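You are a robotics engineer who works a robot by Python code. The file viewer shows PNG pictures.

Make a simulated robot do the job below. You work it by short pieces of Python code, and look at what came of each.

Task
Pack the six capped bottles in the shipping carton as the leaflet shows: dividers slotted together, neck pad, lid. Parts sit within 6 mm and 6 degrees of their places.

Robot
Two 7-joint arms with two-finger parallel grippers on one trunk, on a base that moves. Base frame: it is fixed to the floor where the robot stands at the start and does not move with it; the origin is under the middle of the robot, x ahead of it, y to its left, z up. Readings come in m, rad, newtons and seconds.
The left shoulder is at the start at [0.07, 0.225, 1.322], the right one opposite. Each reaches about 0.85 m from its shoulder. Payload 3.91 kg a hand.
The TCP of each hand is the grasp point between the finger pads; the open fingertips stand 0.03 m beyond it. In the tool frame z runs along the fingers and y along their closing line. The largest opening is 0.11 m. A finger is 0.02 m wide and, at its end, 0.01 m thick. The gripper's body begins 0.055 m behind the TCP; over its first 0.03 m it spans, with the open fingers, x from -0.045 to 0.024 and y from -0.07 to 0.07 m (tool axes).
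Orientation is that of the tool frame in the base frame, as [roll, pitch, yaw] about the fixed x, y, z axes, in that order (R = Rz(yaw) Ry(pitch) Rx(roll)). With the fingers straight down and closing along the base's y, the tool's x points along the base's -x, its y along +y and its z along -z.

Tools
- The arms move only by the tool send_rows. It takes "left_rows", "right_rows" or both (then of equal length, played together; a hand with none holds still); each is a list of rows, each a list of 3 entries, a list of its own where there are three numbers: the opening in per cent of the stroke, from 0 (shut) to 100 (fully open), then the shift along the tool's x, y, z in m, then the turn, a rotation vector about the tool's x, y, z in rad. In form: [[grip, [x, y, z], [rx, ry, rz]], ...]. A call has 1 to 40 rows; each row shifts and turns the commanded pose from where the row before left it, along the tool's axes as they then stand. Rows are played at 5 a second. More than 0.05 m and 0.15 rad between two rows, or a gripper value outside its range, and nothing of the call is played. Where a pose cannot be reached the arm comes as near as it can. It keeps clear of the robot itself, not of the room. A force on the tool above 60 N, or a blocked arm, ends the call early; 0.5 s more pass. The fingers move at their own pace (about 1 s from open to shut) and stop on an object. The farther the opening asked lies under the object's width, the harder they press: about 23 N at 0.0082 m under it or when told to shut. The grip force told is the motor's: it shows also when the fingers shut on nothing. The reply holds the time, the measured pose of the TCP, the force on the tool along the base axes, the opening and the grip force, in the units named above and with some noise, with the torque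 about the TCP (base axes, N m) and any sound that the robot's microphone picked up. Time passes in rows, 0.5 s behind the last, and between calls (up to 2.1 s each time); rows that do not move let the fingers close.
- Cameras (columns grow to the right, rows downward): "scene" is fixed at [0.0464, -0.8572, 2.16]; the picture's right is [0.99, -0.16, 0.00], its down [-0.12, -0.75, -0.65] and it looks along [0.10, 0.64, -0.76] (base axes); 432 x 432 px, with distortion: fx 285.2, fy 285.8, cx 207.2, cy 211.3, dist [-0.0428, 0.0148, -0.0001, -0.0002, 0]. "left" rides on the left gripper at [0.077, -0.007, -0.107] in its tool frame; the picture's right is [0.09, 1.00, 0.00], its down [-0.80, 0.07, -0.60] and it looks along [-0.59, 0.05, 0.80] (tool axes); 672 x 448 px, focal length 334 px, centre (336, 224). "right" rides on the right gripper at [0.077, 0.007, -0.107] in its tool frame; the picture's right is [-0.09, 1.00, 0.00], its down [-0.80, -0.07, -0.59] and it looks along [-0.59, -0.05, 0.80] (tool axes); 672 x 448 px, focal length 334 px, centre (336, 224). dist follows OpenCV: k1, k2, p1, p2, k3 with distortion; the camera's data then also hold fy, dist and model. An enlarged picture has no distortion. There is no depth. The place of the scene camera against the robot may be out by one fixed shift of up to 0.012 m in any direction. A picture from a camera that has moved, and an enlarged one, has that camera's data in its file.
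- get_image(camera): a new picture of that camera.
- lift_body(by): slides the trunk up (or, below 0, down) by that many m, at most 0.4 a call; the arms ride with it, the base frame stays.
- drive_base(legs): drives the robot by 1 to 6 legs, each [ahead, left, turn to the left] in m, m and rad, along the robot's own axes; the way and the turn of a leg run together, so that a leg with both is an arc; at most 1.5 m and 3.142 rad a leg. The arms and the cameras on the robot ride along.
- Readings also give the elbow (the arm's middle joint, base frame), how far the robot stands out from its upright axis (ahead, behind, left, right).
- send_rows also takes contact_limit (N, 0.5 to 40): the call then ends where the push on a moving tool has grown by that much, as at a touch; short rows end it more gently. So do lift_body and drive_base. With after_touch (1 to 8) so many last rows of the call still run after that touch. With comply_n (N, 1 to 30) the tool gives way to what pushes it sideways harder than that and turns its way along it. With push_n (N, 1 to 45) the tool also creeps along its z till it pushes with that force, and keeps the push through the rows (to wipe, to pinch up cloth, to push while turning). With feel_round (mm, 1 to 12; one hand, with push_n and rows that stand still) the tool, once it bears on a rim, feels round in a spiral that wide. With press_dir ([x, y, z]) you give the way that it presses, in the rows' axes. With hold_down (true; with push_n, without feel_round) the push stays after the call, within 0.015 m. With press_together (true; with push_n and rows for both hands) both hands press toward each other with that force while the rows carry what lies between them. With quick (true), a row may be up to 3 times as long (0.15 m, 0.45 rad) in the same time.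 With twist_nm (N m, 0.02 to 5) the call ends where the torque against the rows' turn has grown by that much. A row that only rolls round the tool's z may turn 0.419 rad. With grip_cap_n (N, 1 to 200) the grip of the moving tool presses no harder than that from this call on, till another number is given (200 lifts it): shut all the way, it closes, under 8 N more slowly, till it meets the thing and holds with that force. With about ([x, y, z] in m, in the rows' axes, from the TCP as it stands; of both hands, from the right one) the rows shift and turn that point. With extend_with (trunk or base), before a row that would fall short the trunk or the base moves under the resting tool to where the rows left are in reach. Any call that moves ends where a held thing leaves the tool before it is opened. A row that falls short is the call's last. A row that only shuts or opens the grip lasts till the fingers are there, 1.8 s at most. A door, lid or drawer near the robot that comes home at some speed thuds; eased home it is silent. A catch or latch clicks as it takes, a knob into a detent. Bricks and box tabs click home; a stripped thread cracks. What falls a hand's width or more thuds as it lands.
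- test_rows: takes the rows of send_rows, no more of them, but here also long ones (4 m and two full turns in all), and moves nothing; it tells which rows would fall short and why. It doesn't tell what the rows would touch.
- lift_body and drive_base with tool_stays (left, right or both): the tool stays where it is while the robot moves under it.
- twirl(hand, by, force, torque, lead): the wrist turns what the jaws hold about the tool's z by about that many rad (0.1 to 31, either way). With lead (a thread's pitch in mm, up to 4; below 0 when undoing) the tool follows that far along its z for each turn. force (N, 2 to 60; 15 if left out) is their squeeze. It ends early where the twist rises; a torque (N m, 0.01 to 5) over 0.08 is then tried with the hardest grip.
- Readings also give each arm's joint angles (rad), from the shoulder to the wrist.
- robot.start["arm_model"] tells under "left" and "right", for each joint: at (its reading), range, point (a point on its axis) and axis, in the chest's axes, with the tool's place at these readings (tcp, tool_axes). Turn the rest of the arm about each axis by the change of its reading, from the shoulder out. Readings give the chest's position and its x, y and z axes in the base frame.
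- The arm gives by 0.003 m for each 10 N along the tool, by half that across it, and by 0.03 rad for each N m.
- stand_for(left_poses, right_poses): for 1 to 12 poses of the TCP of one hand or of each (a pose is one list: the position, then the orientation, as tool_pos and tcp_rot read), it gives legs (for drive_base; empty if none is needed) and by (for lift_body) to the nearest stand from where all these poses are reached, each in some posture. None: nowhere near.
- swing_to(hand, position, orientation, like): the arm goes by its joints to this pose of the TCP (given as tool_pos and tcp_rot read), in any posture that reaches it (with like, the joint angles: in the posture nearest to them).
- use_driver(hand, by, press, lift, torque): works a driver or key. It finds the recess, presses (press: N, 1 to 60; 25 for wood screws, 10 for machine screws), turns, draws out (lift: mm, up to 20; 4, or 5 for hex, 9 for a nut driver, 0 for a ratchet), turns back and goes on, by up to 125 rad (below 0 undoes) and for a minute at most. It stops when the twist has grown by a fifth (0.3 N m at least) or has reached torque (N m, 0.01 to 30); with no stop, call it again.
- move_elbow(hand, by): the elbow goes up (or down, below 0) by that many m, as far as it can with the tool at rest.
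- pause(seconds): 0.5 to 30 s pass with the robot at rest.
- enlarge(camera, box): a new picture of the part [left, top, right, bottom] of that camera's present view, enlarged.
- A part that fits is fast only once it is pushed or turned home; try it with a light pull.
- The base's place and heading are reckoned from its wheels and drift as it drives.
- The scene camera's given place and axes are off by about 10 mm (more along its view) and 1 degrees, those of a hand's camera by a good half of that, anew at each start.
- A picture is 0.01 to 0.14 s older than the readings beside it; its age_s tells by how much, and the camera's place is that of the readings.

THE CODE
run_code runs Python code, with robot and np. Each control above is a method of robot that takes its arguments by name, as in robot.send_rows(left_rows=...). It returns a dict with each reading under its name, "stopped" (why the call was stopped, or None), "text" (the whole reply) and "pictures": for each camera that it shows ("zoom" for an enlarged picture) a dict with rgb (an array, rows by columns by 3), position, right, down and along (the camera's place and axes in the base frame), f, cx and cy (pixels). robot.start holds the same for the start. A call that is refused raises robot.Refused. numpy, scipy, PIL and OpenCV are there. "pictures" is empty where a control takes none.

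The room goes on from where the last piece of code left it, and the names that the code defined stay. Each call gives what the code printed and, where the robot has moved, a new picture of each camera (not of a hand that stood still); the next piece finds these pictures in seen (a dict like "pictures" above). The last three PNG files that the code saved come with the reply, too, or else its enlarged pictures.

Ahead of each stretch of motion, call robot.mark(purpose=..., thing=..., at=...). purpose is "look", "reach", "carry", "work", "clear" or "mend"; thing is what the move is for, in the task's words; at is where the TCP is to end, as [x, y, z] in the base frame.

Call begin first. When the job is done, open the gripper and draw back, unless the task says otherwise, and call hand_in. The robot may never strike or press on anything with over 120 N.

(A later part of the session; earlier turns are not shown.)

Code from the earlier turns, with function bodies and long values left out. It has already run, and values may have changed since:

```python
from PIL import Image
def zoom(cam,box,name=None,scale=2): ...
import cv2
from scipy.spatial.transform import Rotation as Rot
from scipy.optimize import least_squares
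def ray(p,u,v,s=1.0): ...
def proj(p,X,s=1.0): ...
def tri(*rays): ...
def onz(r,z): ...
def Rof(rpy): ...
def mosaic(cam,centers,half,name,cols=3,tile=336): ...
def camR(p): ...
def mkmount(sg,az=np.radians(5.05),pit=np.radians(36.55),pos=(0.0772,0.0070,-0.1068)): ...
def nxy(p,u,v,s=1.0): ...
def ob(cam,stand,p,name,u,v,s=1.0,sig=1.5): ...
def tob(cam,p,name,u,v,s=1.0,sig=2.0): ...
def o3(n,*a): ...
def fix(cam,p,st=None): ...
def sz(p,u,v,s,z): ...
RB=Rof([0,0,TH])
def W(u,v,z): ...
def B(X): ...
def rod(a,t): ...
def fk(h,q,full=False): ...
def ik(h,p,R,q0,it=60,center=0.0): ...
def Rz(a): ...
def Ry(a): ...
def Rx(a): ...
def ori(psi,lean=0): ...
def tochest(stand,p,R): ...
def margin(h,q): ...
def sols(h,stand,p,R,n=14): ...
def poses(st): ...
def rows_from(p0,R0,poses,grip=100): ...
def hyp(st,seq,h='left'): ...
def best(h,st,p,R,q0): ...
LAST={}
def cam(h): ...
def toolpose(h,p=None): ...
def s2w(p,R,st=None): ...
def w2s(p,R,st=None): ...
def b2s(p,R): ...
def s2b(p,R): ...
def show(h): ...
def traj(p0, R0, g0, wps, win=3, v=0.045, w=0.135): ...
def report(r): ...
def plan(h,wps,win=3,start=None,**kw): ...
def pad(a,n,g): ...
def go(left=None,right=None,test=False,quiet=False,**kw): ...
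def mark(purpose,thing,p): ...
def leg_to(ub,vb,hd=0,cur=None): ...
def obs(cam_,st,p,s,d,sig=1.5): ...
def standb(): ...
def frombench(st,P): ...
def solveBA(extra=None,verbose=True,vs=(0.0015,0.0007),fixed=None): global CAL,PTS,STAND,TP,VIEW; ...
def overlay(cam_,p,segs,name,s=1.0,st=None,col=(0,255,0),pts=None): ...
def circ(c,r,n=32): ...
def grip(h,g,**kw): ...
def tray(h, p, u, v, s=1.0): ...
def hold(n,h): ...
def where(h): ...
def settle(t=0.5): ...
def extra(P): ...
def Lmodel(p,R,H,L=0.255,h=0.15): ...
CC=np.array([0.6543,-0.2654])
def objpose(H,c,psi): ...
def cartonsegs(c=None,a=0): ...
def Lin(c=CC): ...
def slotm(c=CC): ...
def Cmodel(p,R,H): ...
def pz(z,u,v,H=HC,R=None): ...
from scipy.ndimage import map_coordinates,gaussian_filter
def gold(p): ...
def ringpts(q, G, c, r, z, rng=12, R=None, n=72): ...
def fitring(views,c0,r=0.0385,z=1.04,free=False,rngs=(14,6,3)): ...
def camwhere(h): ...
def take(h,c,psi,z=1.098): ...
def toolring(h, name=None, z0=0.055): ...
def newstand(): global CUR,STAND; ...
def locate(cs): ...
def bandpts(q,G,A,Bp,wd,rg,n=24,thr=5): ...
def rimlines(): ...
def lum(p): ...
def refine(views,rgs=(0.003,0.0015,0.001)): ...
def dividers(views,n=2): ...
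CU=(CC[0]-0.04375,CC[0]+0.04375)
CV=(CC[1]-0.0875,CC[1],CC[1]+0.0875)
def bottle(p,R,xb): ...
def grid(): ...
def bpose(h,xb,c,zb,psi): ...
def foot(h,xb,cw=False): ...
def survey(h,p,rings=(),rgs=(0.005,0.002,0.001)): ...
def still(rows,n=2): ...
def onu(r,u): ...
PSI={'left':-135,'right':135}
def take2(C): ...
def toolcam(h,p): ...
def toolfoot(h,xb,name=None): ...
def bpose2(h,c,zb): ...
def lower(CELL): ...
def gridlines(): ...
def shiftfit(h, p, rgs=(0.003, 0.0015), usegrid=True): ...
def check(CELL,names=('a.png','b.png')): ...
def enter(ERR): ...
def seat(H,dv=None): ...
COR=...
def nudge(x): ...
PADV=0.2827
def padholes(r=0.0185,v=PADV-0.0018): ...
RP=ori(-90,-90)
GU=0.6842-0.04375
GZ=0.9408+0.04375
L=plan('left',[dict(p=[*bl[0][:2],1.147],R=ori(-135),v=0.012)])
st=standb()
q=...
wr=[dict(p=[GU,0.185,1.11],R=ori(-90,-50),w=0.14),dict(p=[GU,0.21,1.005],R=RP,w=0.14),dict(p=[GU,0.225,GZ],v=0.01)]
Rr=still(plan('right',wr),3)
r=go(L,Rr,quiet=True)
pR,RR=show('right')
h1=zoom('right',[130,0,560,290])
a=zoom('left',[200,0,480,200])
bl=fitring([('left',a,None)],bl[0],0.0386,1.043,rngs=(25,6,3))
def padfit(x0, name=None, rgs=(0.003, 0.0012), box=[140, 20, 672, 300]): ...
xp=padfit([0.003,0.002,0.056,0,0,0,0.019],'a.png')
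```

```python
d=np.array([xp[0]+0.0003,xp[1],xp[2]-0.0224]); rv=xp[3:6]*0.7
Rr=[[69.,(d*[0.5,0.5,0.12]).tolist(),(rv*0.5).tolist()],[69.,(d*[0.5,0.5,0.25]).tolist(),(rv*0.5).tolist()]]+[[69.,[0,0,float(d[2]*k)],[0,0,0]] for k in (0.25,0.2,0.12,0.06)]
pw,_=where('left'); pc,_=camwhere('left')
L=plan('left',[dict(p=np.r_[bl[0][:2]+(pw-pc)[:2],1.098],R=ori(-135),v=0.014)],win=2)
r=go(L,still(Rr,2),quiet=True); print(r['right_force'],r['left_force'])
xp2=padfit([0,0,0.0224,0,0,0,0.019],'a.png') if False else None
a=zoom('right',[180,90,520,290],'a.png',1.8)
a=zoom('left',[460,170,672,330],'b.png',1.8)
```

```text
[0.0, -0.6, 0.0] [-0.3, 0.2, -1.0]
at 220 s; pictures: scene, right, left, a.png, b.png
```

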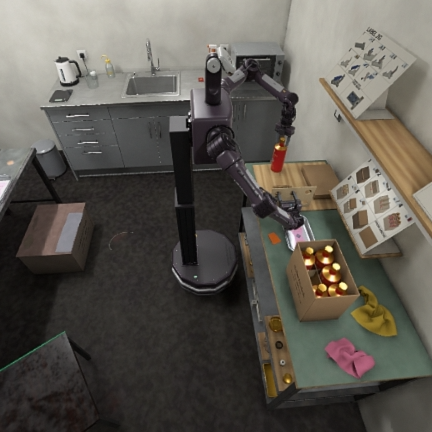

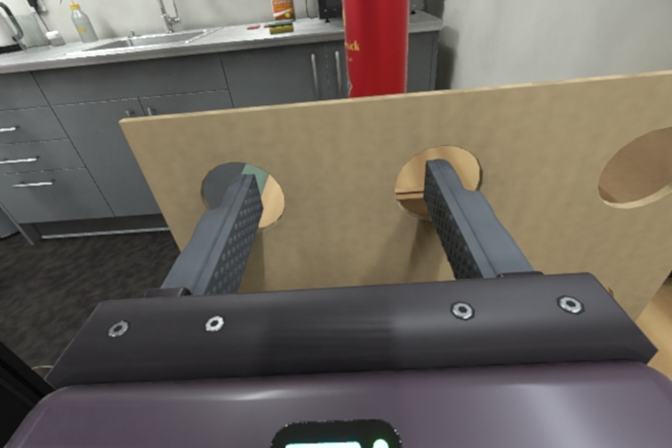

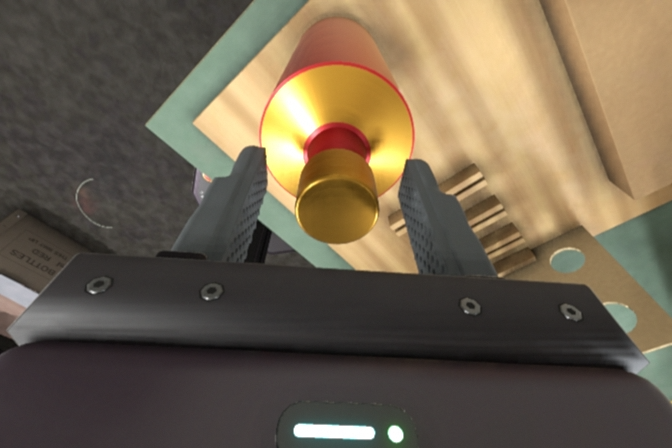

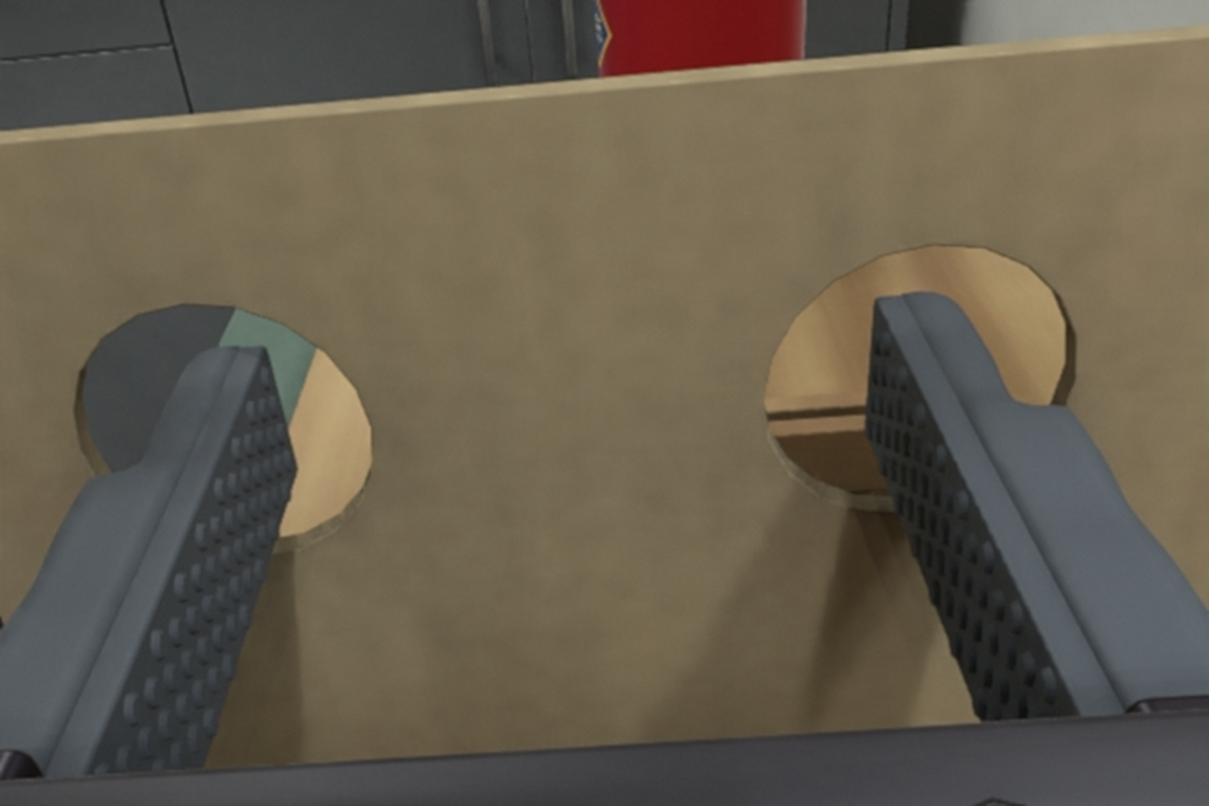

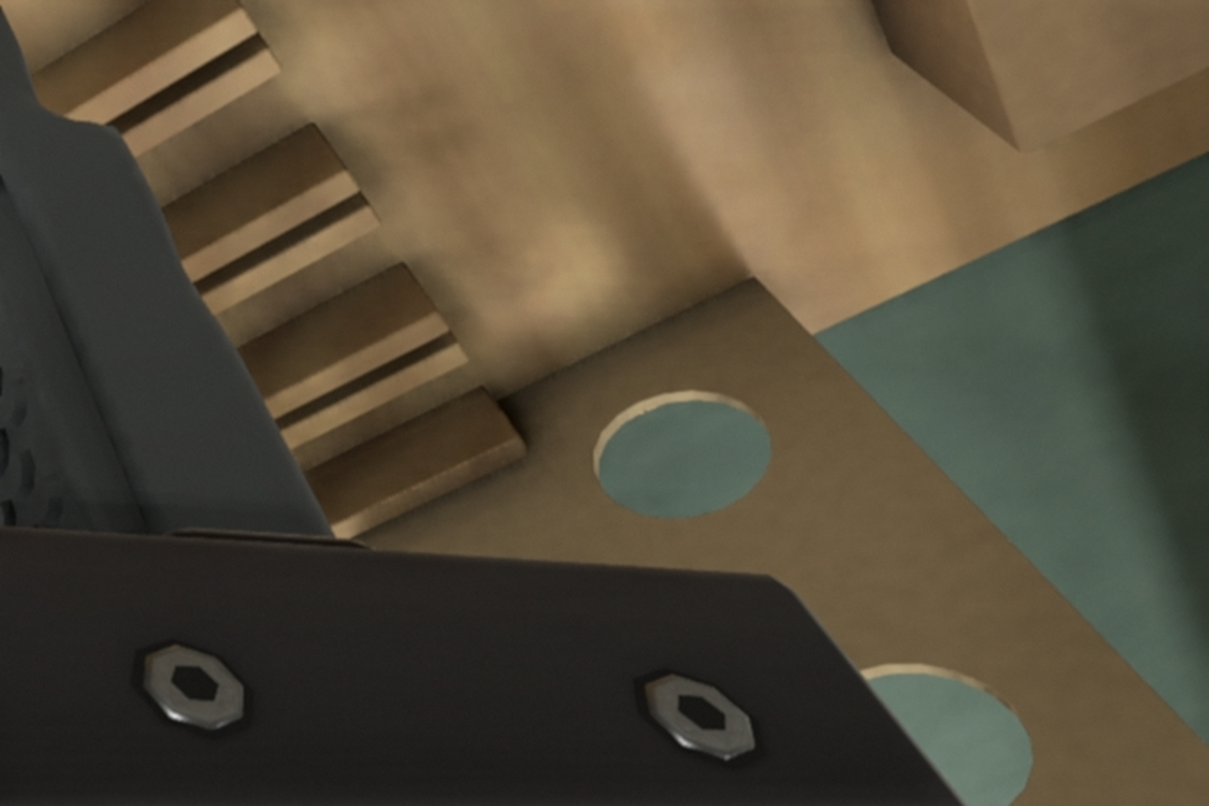

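```python
def P3(x,a,b,dz=0): return x[:3]+Rot.from_rotvec(x[3:6]).apply(np.stack([a,b,0*a+dz],-1))
def padfit(x0,name=None,rgs=(0.003,0.0012),box=[100,40,672,300]):
    x=np.array(x0,float); q0=toolcam('right',cam('right')); ps=[]
    for yc in (-0.04375,0.04375,0.13125):
        u,v=proj(q0,P3(x,np.array([0.]),np.array([yc]))@RB.T)[0]; l=int(np.clip(u-81,0,672-162)); t=int(np.clip(v-54,0,340)); ps.append(zoom('right',[l,t,l+162,t+108]))
    for rg in rgs:
        D=[]
        for p,yc in zip(ps,(-0.04375,0.04375,0.13125)):
            q=toolcam('right',p); im=gaussian_filter(p['rgb'].astype(float),(0.8,0.8,0))
            for t in np.radians(np.arange(0,360,5)):
                off=np.arange(-rg,rg,0.00005); uv=proj(q,P3(x,(0.019+off)*np.cos(t),yc+(0.019+off)*np.sin(t))@RB.T)
                if uv.min()<2 or uv[:,0].max()>668 or uv[:,1].max()>444: continue
                g=np.stack([map_coordinates(im[...,k],uv[:,::-1].T,order=1) for k in range(3)],1); f=g[-6:].mean(0)
                if not (f[0]>f[1]>f[2] and f[0]-f[2]>0.2*f[0]): continue
                d=np.linalg.norm(g-f,axis=1); k=np.nonzero(d>9)[0]
                if len(k) and 3<k[-1]<len(d)-8: o,dd=ray(q,*uv[k[-1]-1]); D.append(np.r_[B(o),B(dd),yc])
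        D=np.array(D)
        def f(y):
            Rm=Rot.from_rotvec(y[3:6]).as_matrix(); o=(D[:,:3]-y[:3])@Rm; d=D[:,3:6]@Rm; P=o-d*(o[:,2]/d[:,2])[:,None]
            return np.r_[(np.hypot(P[:,0],P[:,1]-D[:,6])-0.019)*1000,y[3:6]*20]
        s=least_squares(f,x[:6],loss='cauchy',f_scale=0.25,x_scale=0.001); x=s.x
    print('pad in tool',x,len(D),np.median(np.abs(s.fun)))
    if name:
        p=zoom('right',box); q=toolcam('right',p); o=np.array(Image.fromarray(p['rgb']).resize((1344,896),Image.LANCZOS)); t=np.linspace(0,2*np.pi,49)
        for yc in (-0.04375,0.04375,0.13125):
            cv2.polylines(o,[np.round(proj(q,P3(x,0.019*np.cos(t),yc+0.019*np.sin(t))@RB.T,2)*16).astype(np.int32)],False,(0,255,0),1,cv2.LINE_AA,4)
        cv2.polylines(o,[np.round(proj(q,P3(x,np.array([-0.1275,0.04,0.04]),np.array([-0.0837,-0.0837,0.1712]))@RB.T,2)*16).astype(np.int32)],False,(0,255,0),1,cv2.LINE_AA,4)
        Image.fromarray(o).save(name)
    return x
xp=padfit([0,0,0.0224,0,0,0])
if abs(xp[2]-0.0224)<0.0015 and abs(xp[0])<0.002 and abs(xp[1])<0.002:
    r=go([[0.,[0,0,0],[0,0,0]]],[[0.,[0,0,0],[0,0,0]]],quiet=True)
    for h in PSI: print(h,r[h+'_opening'],r[h+'_gripper_force'],r[h+'_force'],r[h+'_torque'])
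    toolring('left'); xp=padfit(xp,'a.png')
```

```text
pad in tool [ 0.0002 -0.0007  0.0228 -0.0017 -0.0069  0.002 ] 156 0.0864154720821679
left 0.0315 22.9 [0.0, -0.6, 2.1] [0.07, 0.07, 0.01]
right 0.049 23.2 [-0.7, -0.4, 0.8] [-0.01, -0.04, -0.02]
left ring in tool [0.0009 0.0002 0.0568] 85 0.018511605660402608
pad in tool [ 0.0001  0.0001  0.0229  0.0036 -0.0058  0.0003] 144 0.08489503535699314
at 222 s; pictures: scene, right, left, a.png
```

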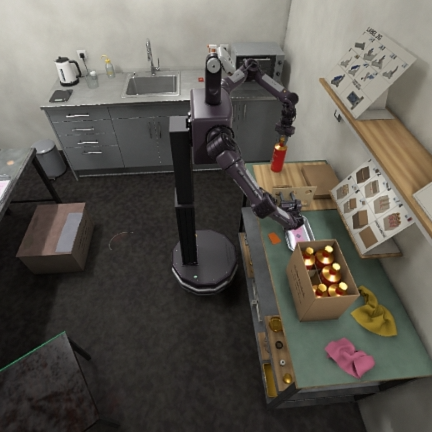

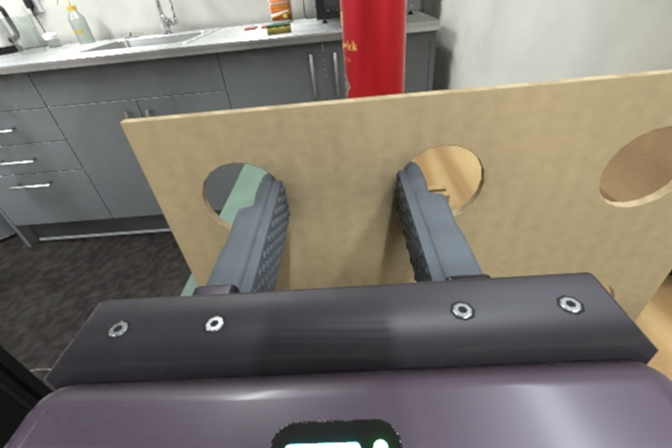

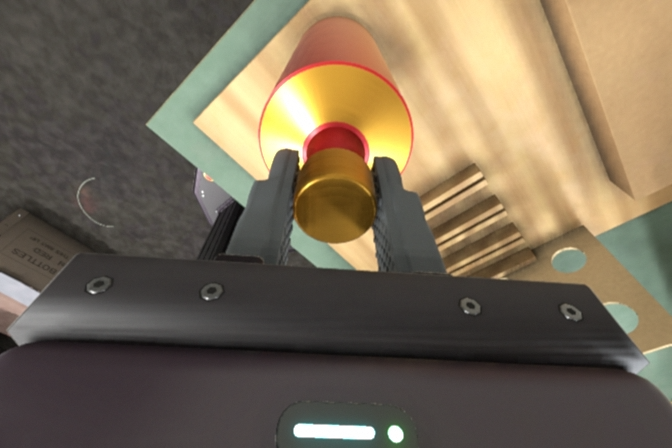

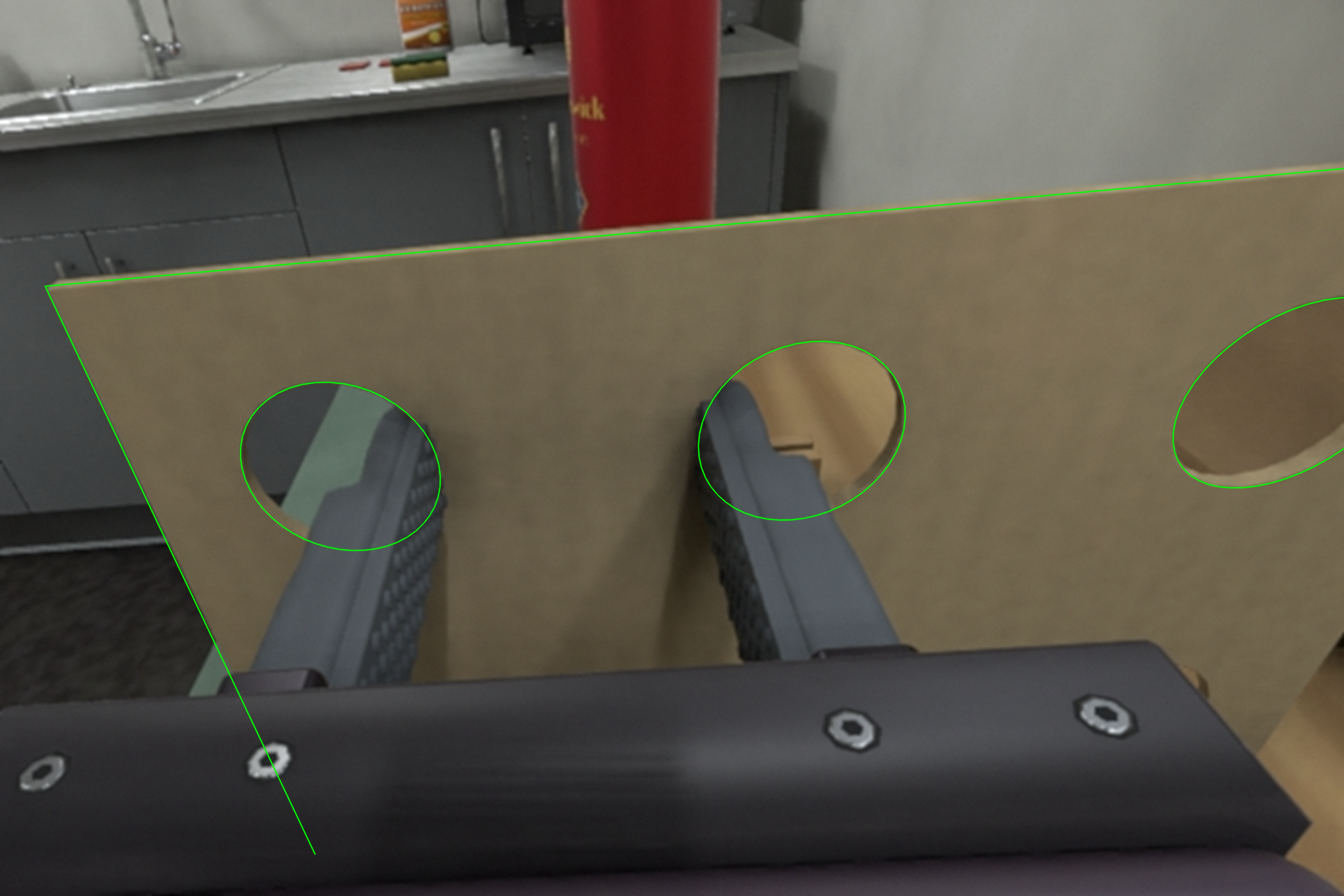

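```python
pR,RR=where('right'); pL,_=where('left')
mark('carry','neck pad',pR+[0,0,0.04])
r=go(plan('left',[dict(p=pL+[0,0,0.04],v=0.008)],win=2),still(plan('right',[dict(p=pR+[0,0,0.04],v=0.008)],win=2),1),quiet=True); print(r['right_force'],r['right_opening'],r['left_force'])
xp=padfit(xp)
vb=standb()[1]
wr=[dict(p=[GU,0.235,1.12],R=ori(-90,-60),w=0.12),dict(p=[0.66,0.19,1.18],R=ori(-110,-10),w=0.13),dict(p=[0.698,vb-0.20,1.18],R=ori(180),w=0.13)]
Rr=plan('right',wr)
L=plan('left',[dict(p=[pL[0],pL[1],1.2],v=0.02),dict(p=[0.65,0.55,1.36],v=0.02),dict(p=[0.612,vb+0.02,1.372],v=0.018)])
go(L,Rr,test=True); print(len(L),len(Rr))
```

```text
[-0.9, 1.5, -0.7] 0.049 [-0.1, 0.7, -5.2]
pad in tool [ 0.0002  0.0001  0.0229  0.0041 -0.006   0.0007] 139 0.0767326018963864
25 rows; every row is in reach
25 25
at 223 s; pictures: scene, right, left, 580_zoom.png, 581_zoom.png, 582_zoom.png
```

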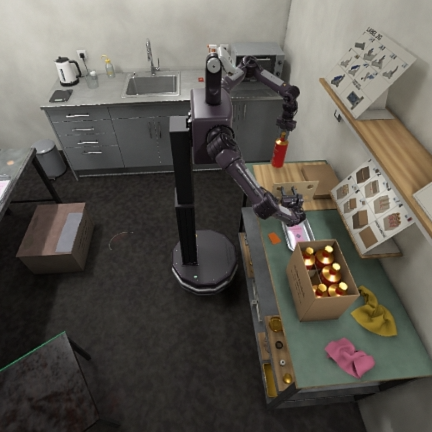

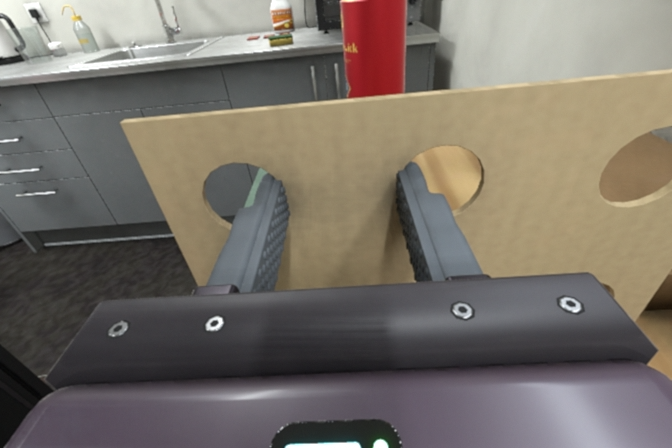

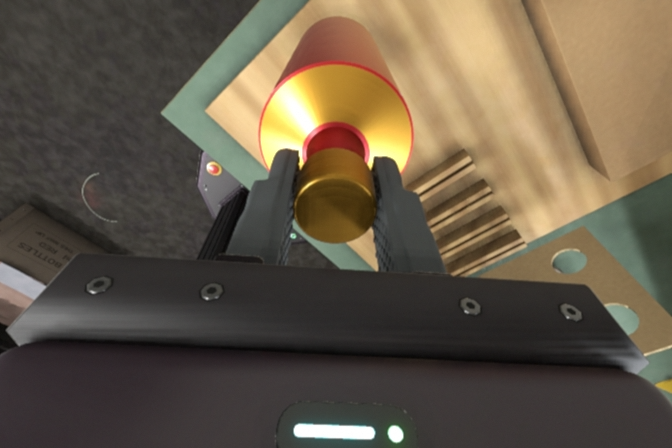

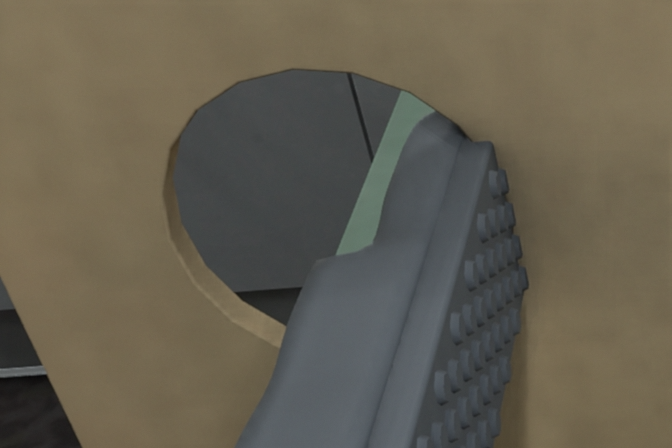

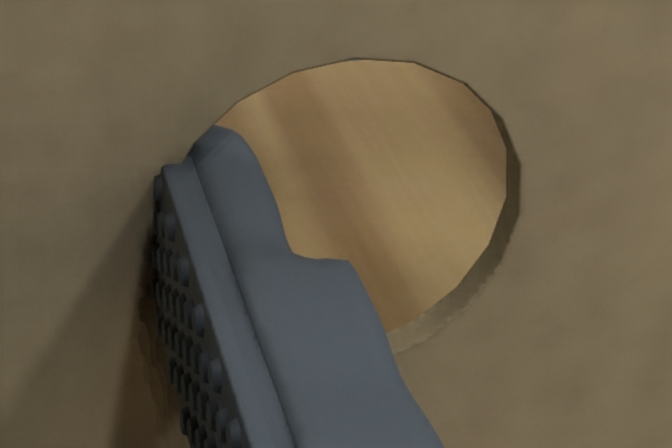

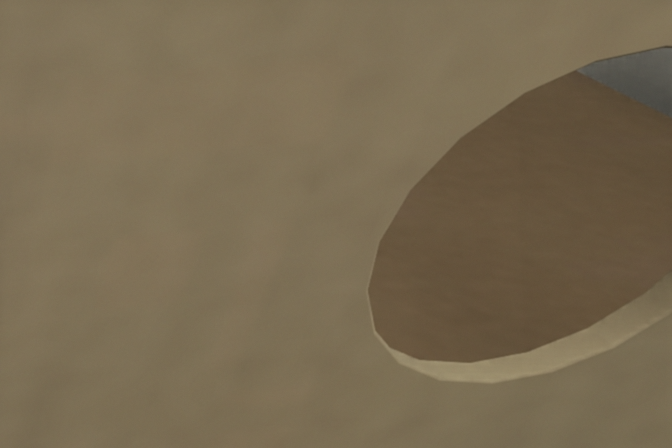

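```python
print(len(L),len(Rr))
show('left');show('right')
```

```text
25 25
left bench [0.6903 0.6364 1.1385] psi -134.93 z-axis [-0.0026 -0.0013 -1.    ]
right bench [0.6426 0.2578 1.0275] psi -144.60 z-axis [ 0.0045  1.     -0.0021]
at 223 s; pictures: none, as the robot has not moved
```

```python
zoom('scene',[100,40,400,300],'a.png',2)
Image.fromarray(cam('left')['rgb']).save('b.png');Image.fromarray(cam('right')['rgb']).save('c.png')
```

```text
at 223 s; pictures: a.png, b.png, c.png
```

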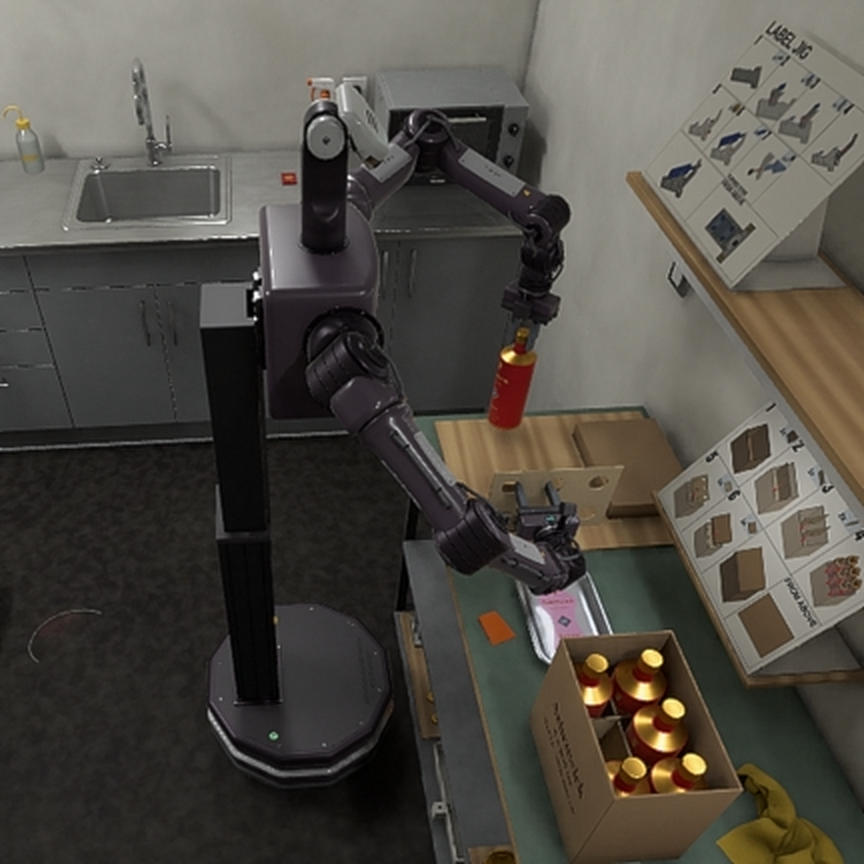

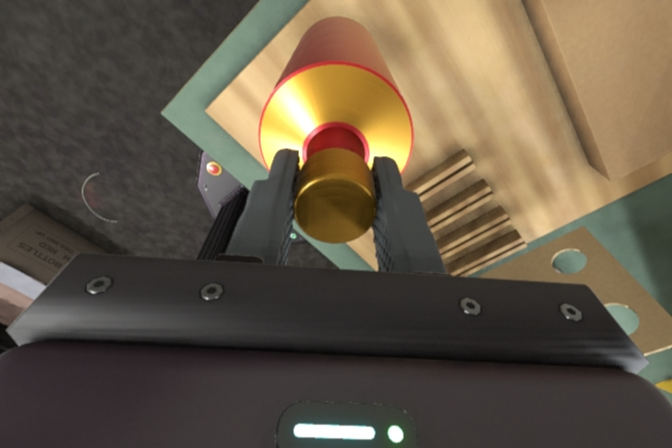

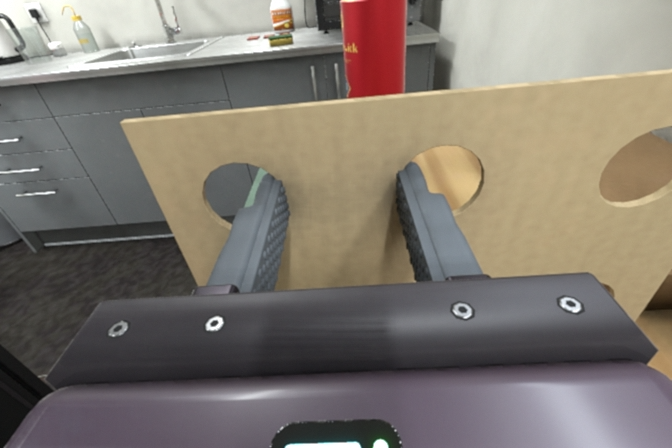

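```python
def play(h,rows):
    p,R=where(h); out=[]
    for g,d,w in rows:
        p=p+R@np.array(d); R=R@Rot.from_rotvec(w).as_matrix(); out.append((p.copy(),R.copy()))
    return out
pl=play('left',L); pr=play('right',Rr)
for (a,Ra),(b,Rb) in zip(pl,pr):
    cs=np.array([b+Rb@np.array([x,y,0.025]) for x in (-0.1275,0.04) for y in (-0.0837,0.1712)])
    print(np.round(a,3),np.round(b,3),np.round(Rb[:,2],2),'pad box',np.round(cs.min(0),3),np.round(cs.max(0),3))
print(standb())
```

```text
[0.69  0.636 1.142] [0.643 0.257 1.031] [ 0.    1.   -0.02] pad box [0.559 0.278 0.903] [0.814 0.283 1.071]
[0.69  0.636 1.152] [0.642 0.254 1.041] [ 0.    1.   -0.08] pad box [0.558 0.268 0.912] [0.814 0.283 1.079]
[0.691 0.636 1.168] [0.642 0.25  1.058] [ 0.    0.98 -0.17] pad box [0.558 0.252 0.928] [0.813 0.282 1.093]
[0.69  0.634 1.187] [0.641 0.245 1.078] [ 0.    0.96 -0.28] pad box [0.558 0.233 0.949] [0.813 0.281 1.11 ]
[0.688 0.63  1.206] [0.641 0.24  1.098] [ 0.    0.92 -0.39] pad box [0.557 0.213 0.971] [0.812 0.279 1.125]
[0.685 0.623 1.223] [0.642 0.235 1.114] [ 0.01  0.87 -0.5 ] pad box [0.556 0.191 0.99 ] [0.814 0.278 1.137]
[0.681 0.614 1.24 ] [0.643 0.229 1.127] [ 0.03  0.81 -0.59] pad box [0.555 0.166 1.006] [0.816 0.277 1.146]
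[0.677 0.605 1.257] [0.646 0.223 1.136] [ 0.04  0.73 -0.68] pad box [0.553 0.14  1.02 ] [0.82  0.276 1.15 ]
[0.672 0.596 1.274] [0.648 0.217 1.144] [ 0.06  0.65 -0.76] pad box [0.551 0.115 1.036] [0.824 0.275 1.154]
[0.668 0.587 1.291] [0.651 0.211 1.151] [ 0.07  0.55 -0.83] pad box [0.548 0.09  1.053] [0.828 0.273 1.156]
[0.663 0.578 1.308] [0.653 0.205 1.159] [ 0.07  0.45 -0.89] pad box [0.546 0.067 1.073] [0.83  0.27  1.158]
[0.659 0.569 1.325] [0.656 0.199 1.167] [ 0.07  0.34 -0.94] pad box [0.543 0.046 1.095] [0.833 0.267 1.16 ]
[0.655 0.56  1.341] [0.659 0.194 1.174] [ 0.07  0.24 -0.97] pad box [0.54  0.028 1.115] [0.835 0.264 1.161]
[0.651 0.548 1.353] [0.662 0.19  1.178] [ 0.07  0.18 -0.98] pad box [0.536 0.011 1.128] [0.836 0.264 1.162]
[0.646 0.534 1.36 ] [0.665 0.187 1.18 ] [ 0.06  0.14 -0.99] pad box [ 0.531 -0.004  1.134] [0.835 0.266 1.162]
[0.642 0.517 1.362] [0.669 0.185 1.18 ] [ 0.06  0.12 -0.99] pad box [ 0.528 -0.016  1.135] [0.831 0.27  1.162]
[0.638 0.5   1.364] [0.673 0.183 1.18 ] [ 0.06  0.1  -0.99] pad box [ 0.526 -0.025  1.136] [0.825 0.272 1.162]
[0.634 0.483 1.365] [0.677 0.181 1.18 ] [ 0.06  0.08 -0.99] pad box [ 0.527 -0.03   1.138] [0.817 0.273 1.161]
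[0.63  0.466 1.366] [0.681 0.178 1.18 ] [ 0.05  0.06 -1.  ] pad box [ 0.53  -0.032  1.14 ] [0.806 0.272 1.161]
[0.626 0.449 1.368] [0.685 0.176 1.18 ] [ 0.04  0.05 -1.  ] pad box [ 0.535 -0.031  1.143] [0.793 0.27  1.16 ]
[0.622 0.432 1.369] [0.688 0.174 1.18 ] [ 0.03  0.03 -1.  ] pad box [ 0.542 -0.027  1.146] [0.779 0.267 1.158]
[0.618 0.414 1.37 ] [0.692 0.172 1.18 ] [ 0.02  0.02 -1.  ] pad box [ 0.552 -0.019  1.15 ] [0.763 0.262 1.157]
[0.615 0.4   1.371] [0.695 0.17  1.18 ] [ 0.01  0.01 -1.  ] pad box [ 0.562 -0.011  1.152] [0.75  0.257 1.156]
[0.613 0.392 1.372] [0.697 0.169 1.18 ] [ 0.  0. -1.] pad box [ 0.568 -0.005  1.154] [0.741 0.254 1.155]
[0.612 0.389 1.372] [0.698 0.169 1.18 ] [ 0.  0. -1.] pad box [ 0.57  -0.002  1.155] [0.738 0.252 1.155]
(np.float64(0.17011937990362716), np.float64(0.3687351675721944), np.float64(-0.3121356720234781), np.float64(1.4262999999999997))
at 223 s; pictures: none, as the robot has not moved
```

```python
mark('carry','last bottle and neck pad',[0.607,-0.26,1.372])
r=go(L,Rr,quiet=True)
show('left');show('right')
print(r['left_opening'],r['right_opening'],r['stopped'])
xp=padfit(xp,'a.png')
```

```text
left bench [0.6109 0.387  1.3713] psi -134.98 z-axis [-0.0024 -0.0007 -1.    ]
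right bench [0.6974 0.169  1.1791] psi -179.86 z-axis [ 0.0078 -0.0046 -1.    ]
0.0315 0.049 None
pad in tool [ 0.0002  0.0003  0.0231  0.0051 -0.0014  0.0015] 139 0.09954332286329047
at 230 s; pictures: scene, right, left, a.png
```

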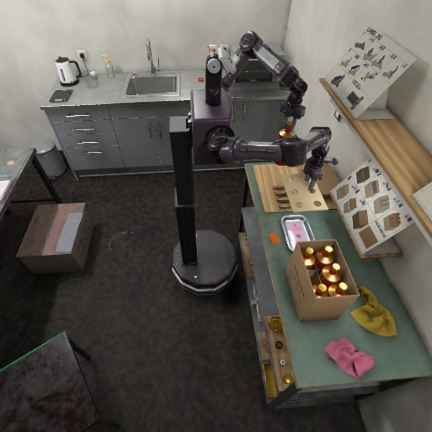

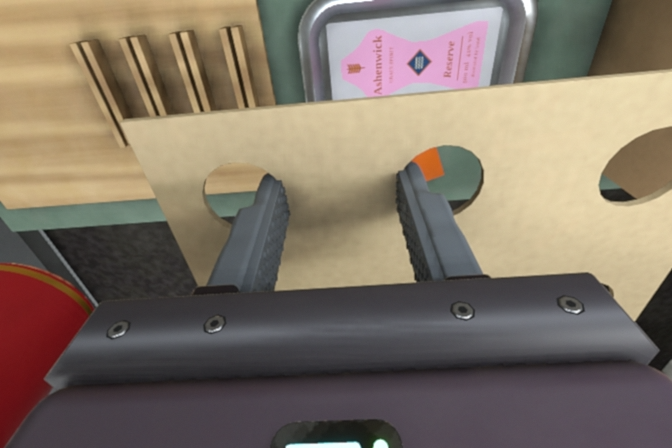

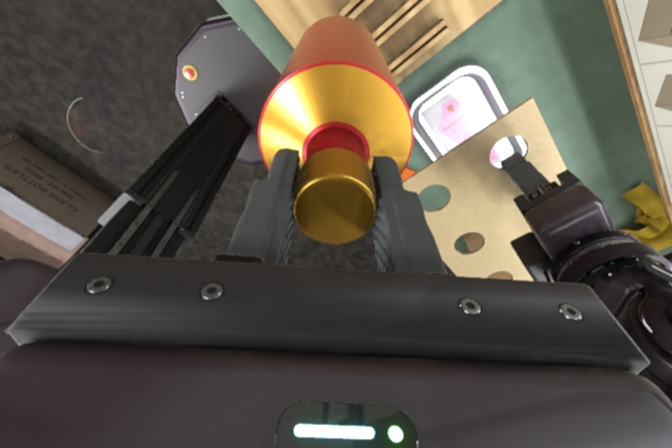

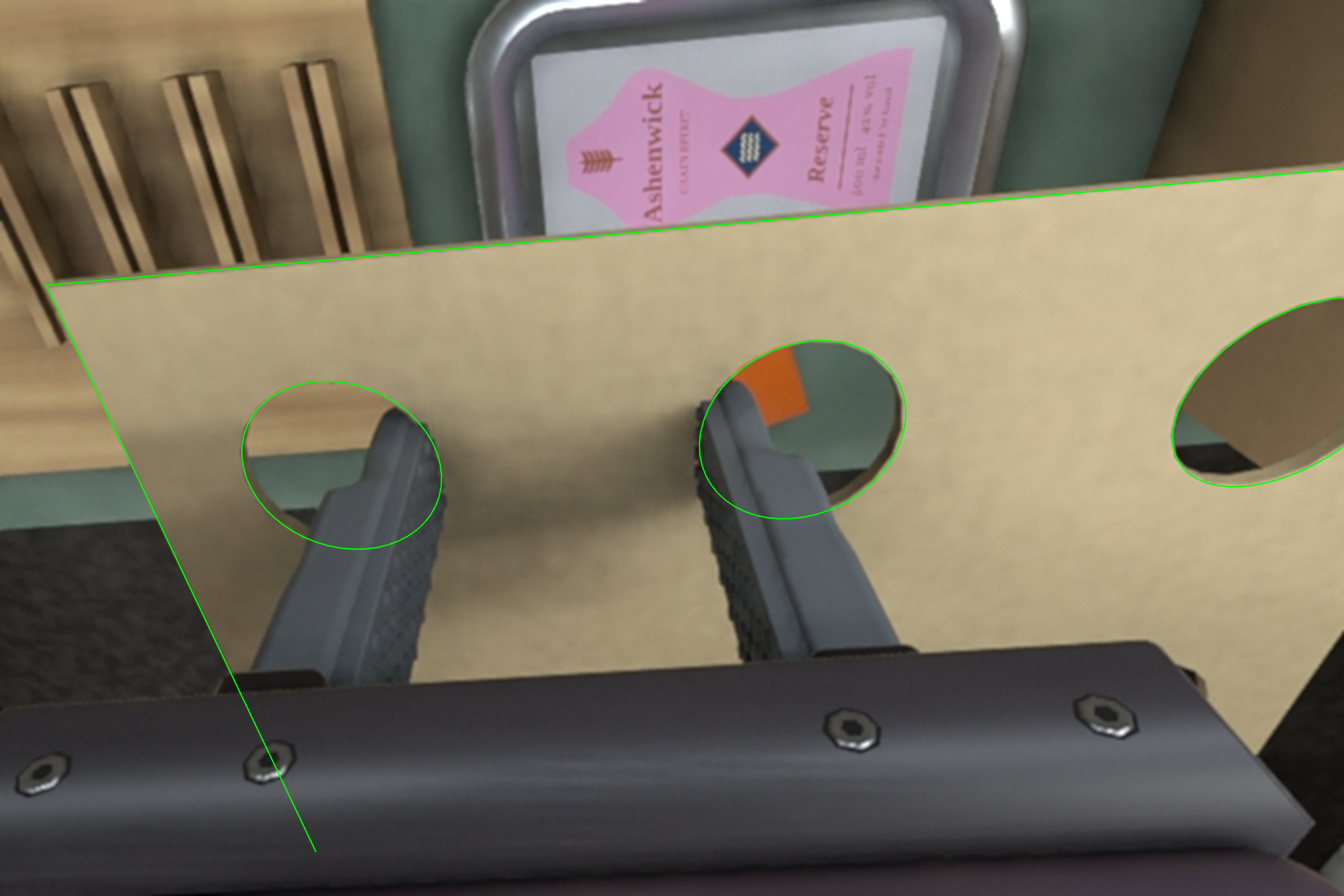

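```python
lg=leg_to(0.165,-0.28); print(lg)
r=robot.drive_base(legs=[lg]); LAST.update(r); print(r['stopped']); settle(); newstand(); print(standb()); show('left'); show('right')
pl_=cam('left'); pr_=cam('right')
overlay('left',pl_,cartonsegs()+gridlines(),'a.png',2); overlay('right',pr_,cartonsegs(),'b.png',1.5);
```

```text
[-0.003352279079680879, -0.6487475077822754, 0.0054477951897348165]
None
(np.float64(0.16944108990351342), np.float64(-0.2897669735956804), np.float64(-0.7705019081281348), np.float64(1.4250999999999998))
left bench [ 0.6106 -0.2722  1.3711] psi -135.48 z-axis [-0.0023  0.0018 -1.    ]
right bench [ 0.6947 -0.4904  1.1786] psi 179.58 z-axis [ 0.0067 -0.0029 -1.    ]
at 234 s; pictures: scene, right, left, a.png, b.png
```

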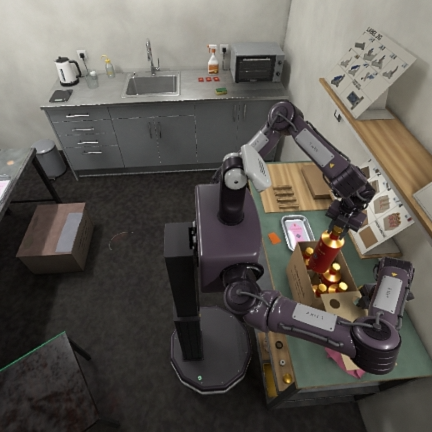

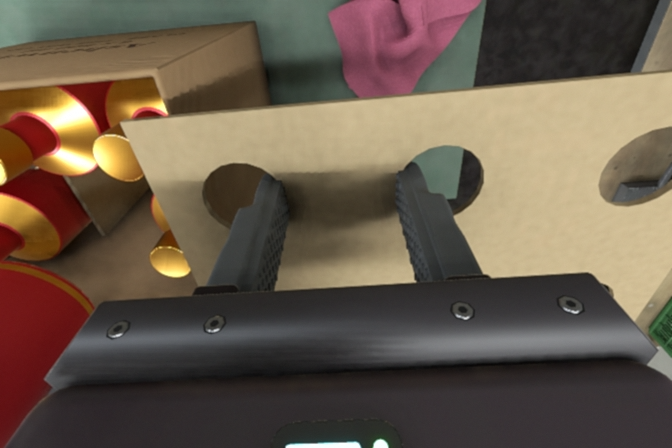

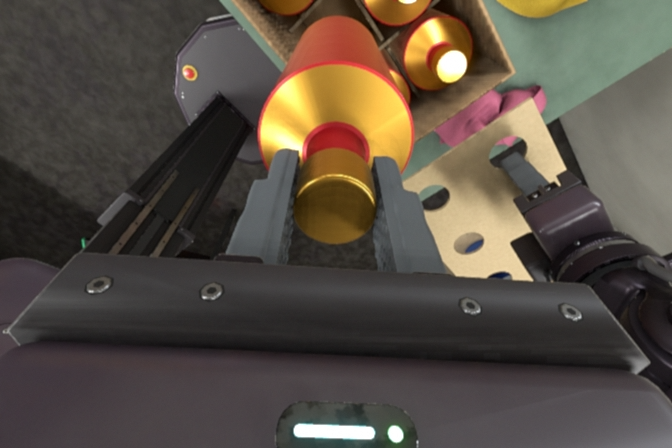

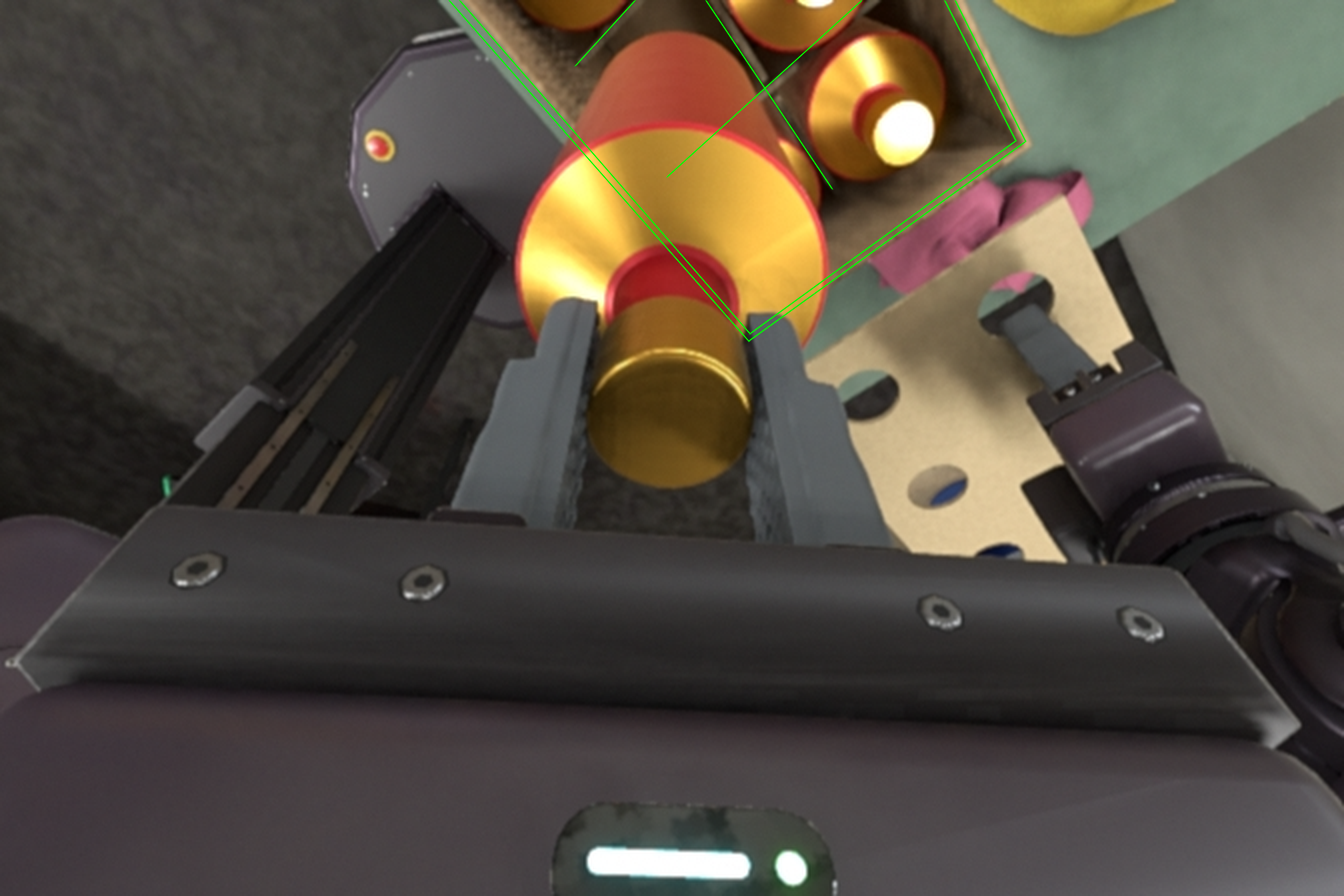

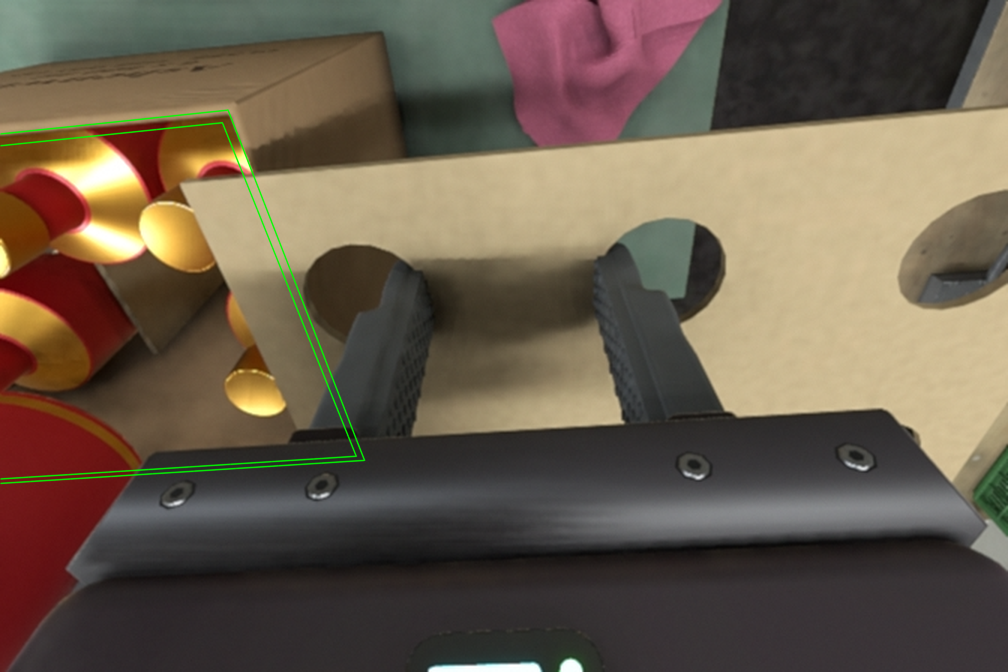

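```python
p1=zoom('left',[200,0,530,220]); p2=zoom('right',[0,20,210,160])
print(COR)
refine([('left',p1),('right',p2)],(0.005,0.003,0.0015,0.001))
overlay('left',p1,cartonsegs()+gridlines(),'a.png',1.8); overlay('right',p2,cartonsegs(),'b.png',1.5)
XB={'left':toolring('left')}; XF={'left':toolfoot('left',XB['left'],'c.png')}
print(standb()); show('left'); print(CU,CV,CC, foot('left',XF['left']))
```

```text
{'nl': [np.float64(0.5650999999999999), np.float64(-0.13230000000000003), 1.1032], 'nr': [np.float64(0.5650999999999999), np.float64(-0.3985), 1.1032], 'fl': [np.float64(0.7435), np.float64(-0.13230000000000003), 1.1032], 'fr': [np.float64(0.7435), np.float64(-0.3985), 1.1032]}
rim shift [ 3.396   0.3772 -9.2327] [6, 4, 7, 0, 6, 3, 0, 0] med 0.13
rim shift [ 0.0199  0.1527 -0.4501] [6, 3, 7, 0, 6, 3, 0, 0] med 0.14
rim shift [-0.0024  0.13    0.2728] [6, 0, 7, 0, 6, 2, 0, 0] med 0.13
rim shift [-0.02   -0.0467 -0.0422] [6, 0, 7, 0, 6, 2, 0, 0] med 0.12
left ring in tool [0.001  0.0002 0.0568] 89 0.006454427103882998
left foot in tool [0.0014 0.0012] 50 0.01
(np.float64(0.16630325489569428), np.float64(-0.29499402114726764), np.float64(-0.22893227636307423), np.float64(1.4251))
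left bench [ 0.6072 -0.2732  1.3711] psi -134.93 z-axis [-0.0023  0.0018 -1.    ]
(np.float64(0.61055), np.float64(0.69805)) (np.float64(-0.3529), np.float64(-0.2654), np.float64(-0.17790000000000003)) [ 0.6543 -0.2654] [ 0.6085 -0.2726  1.1283]
at 234 s; pictures: a.png, b.png, c.png
```

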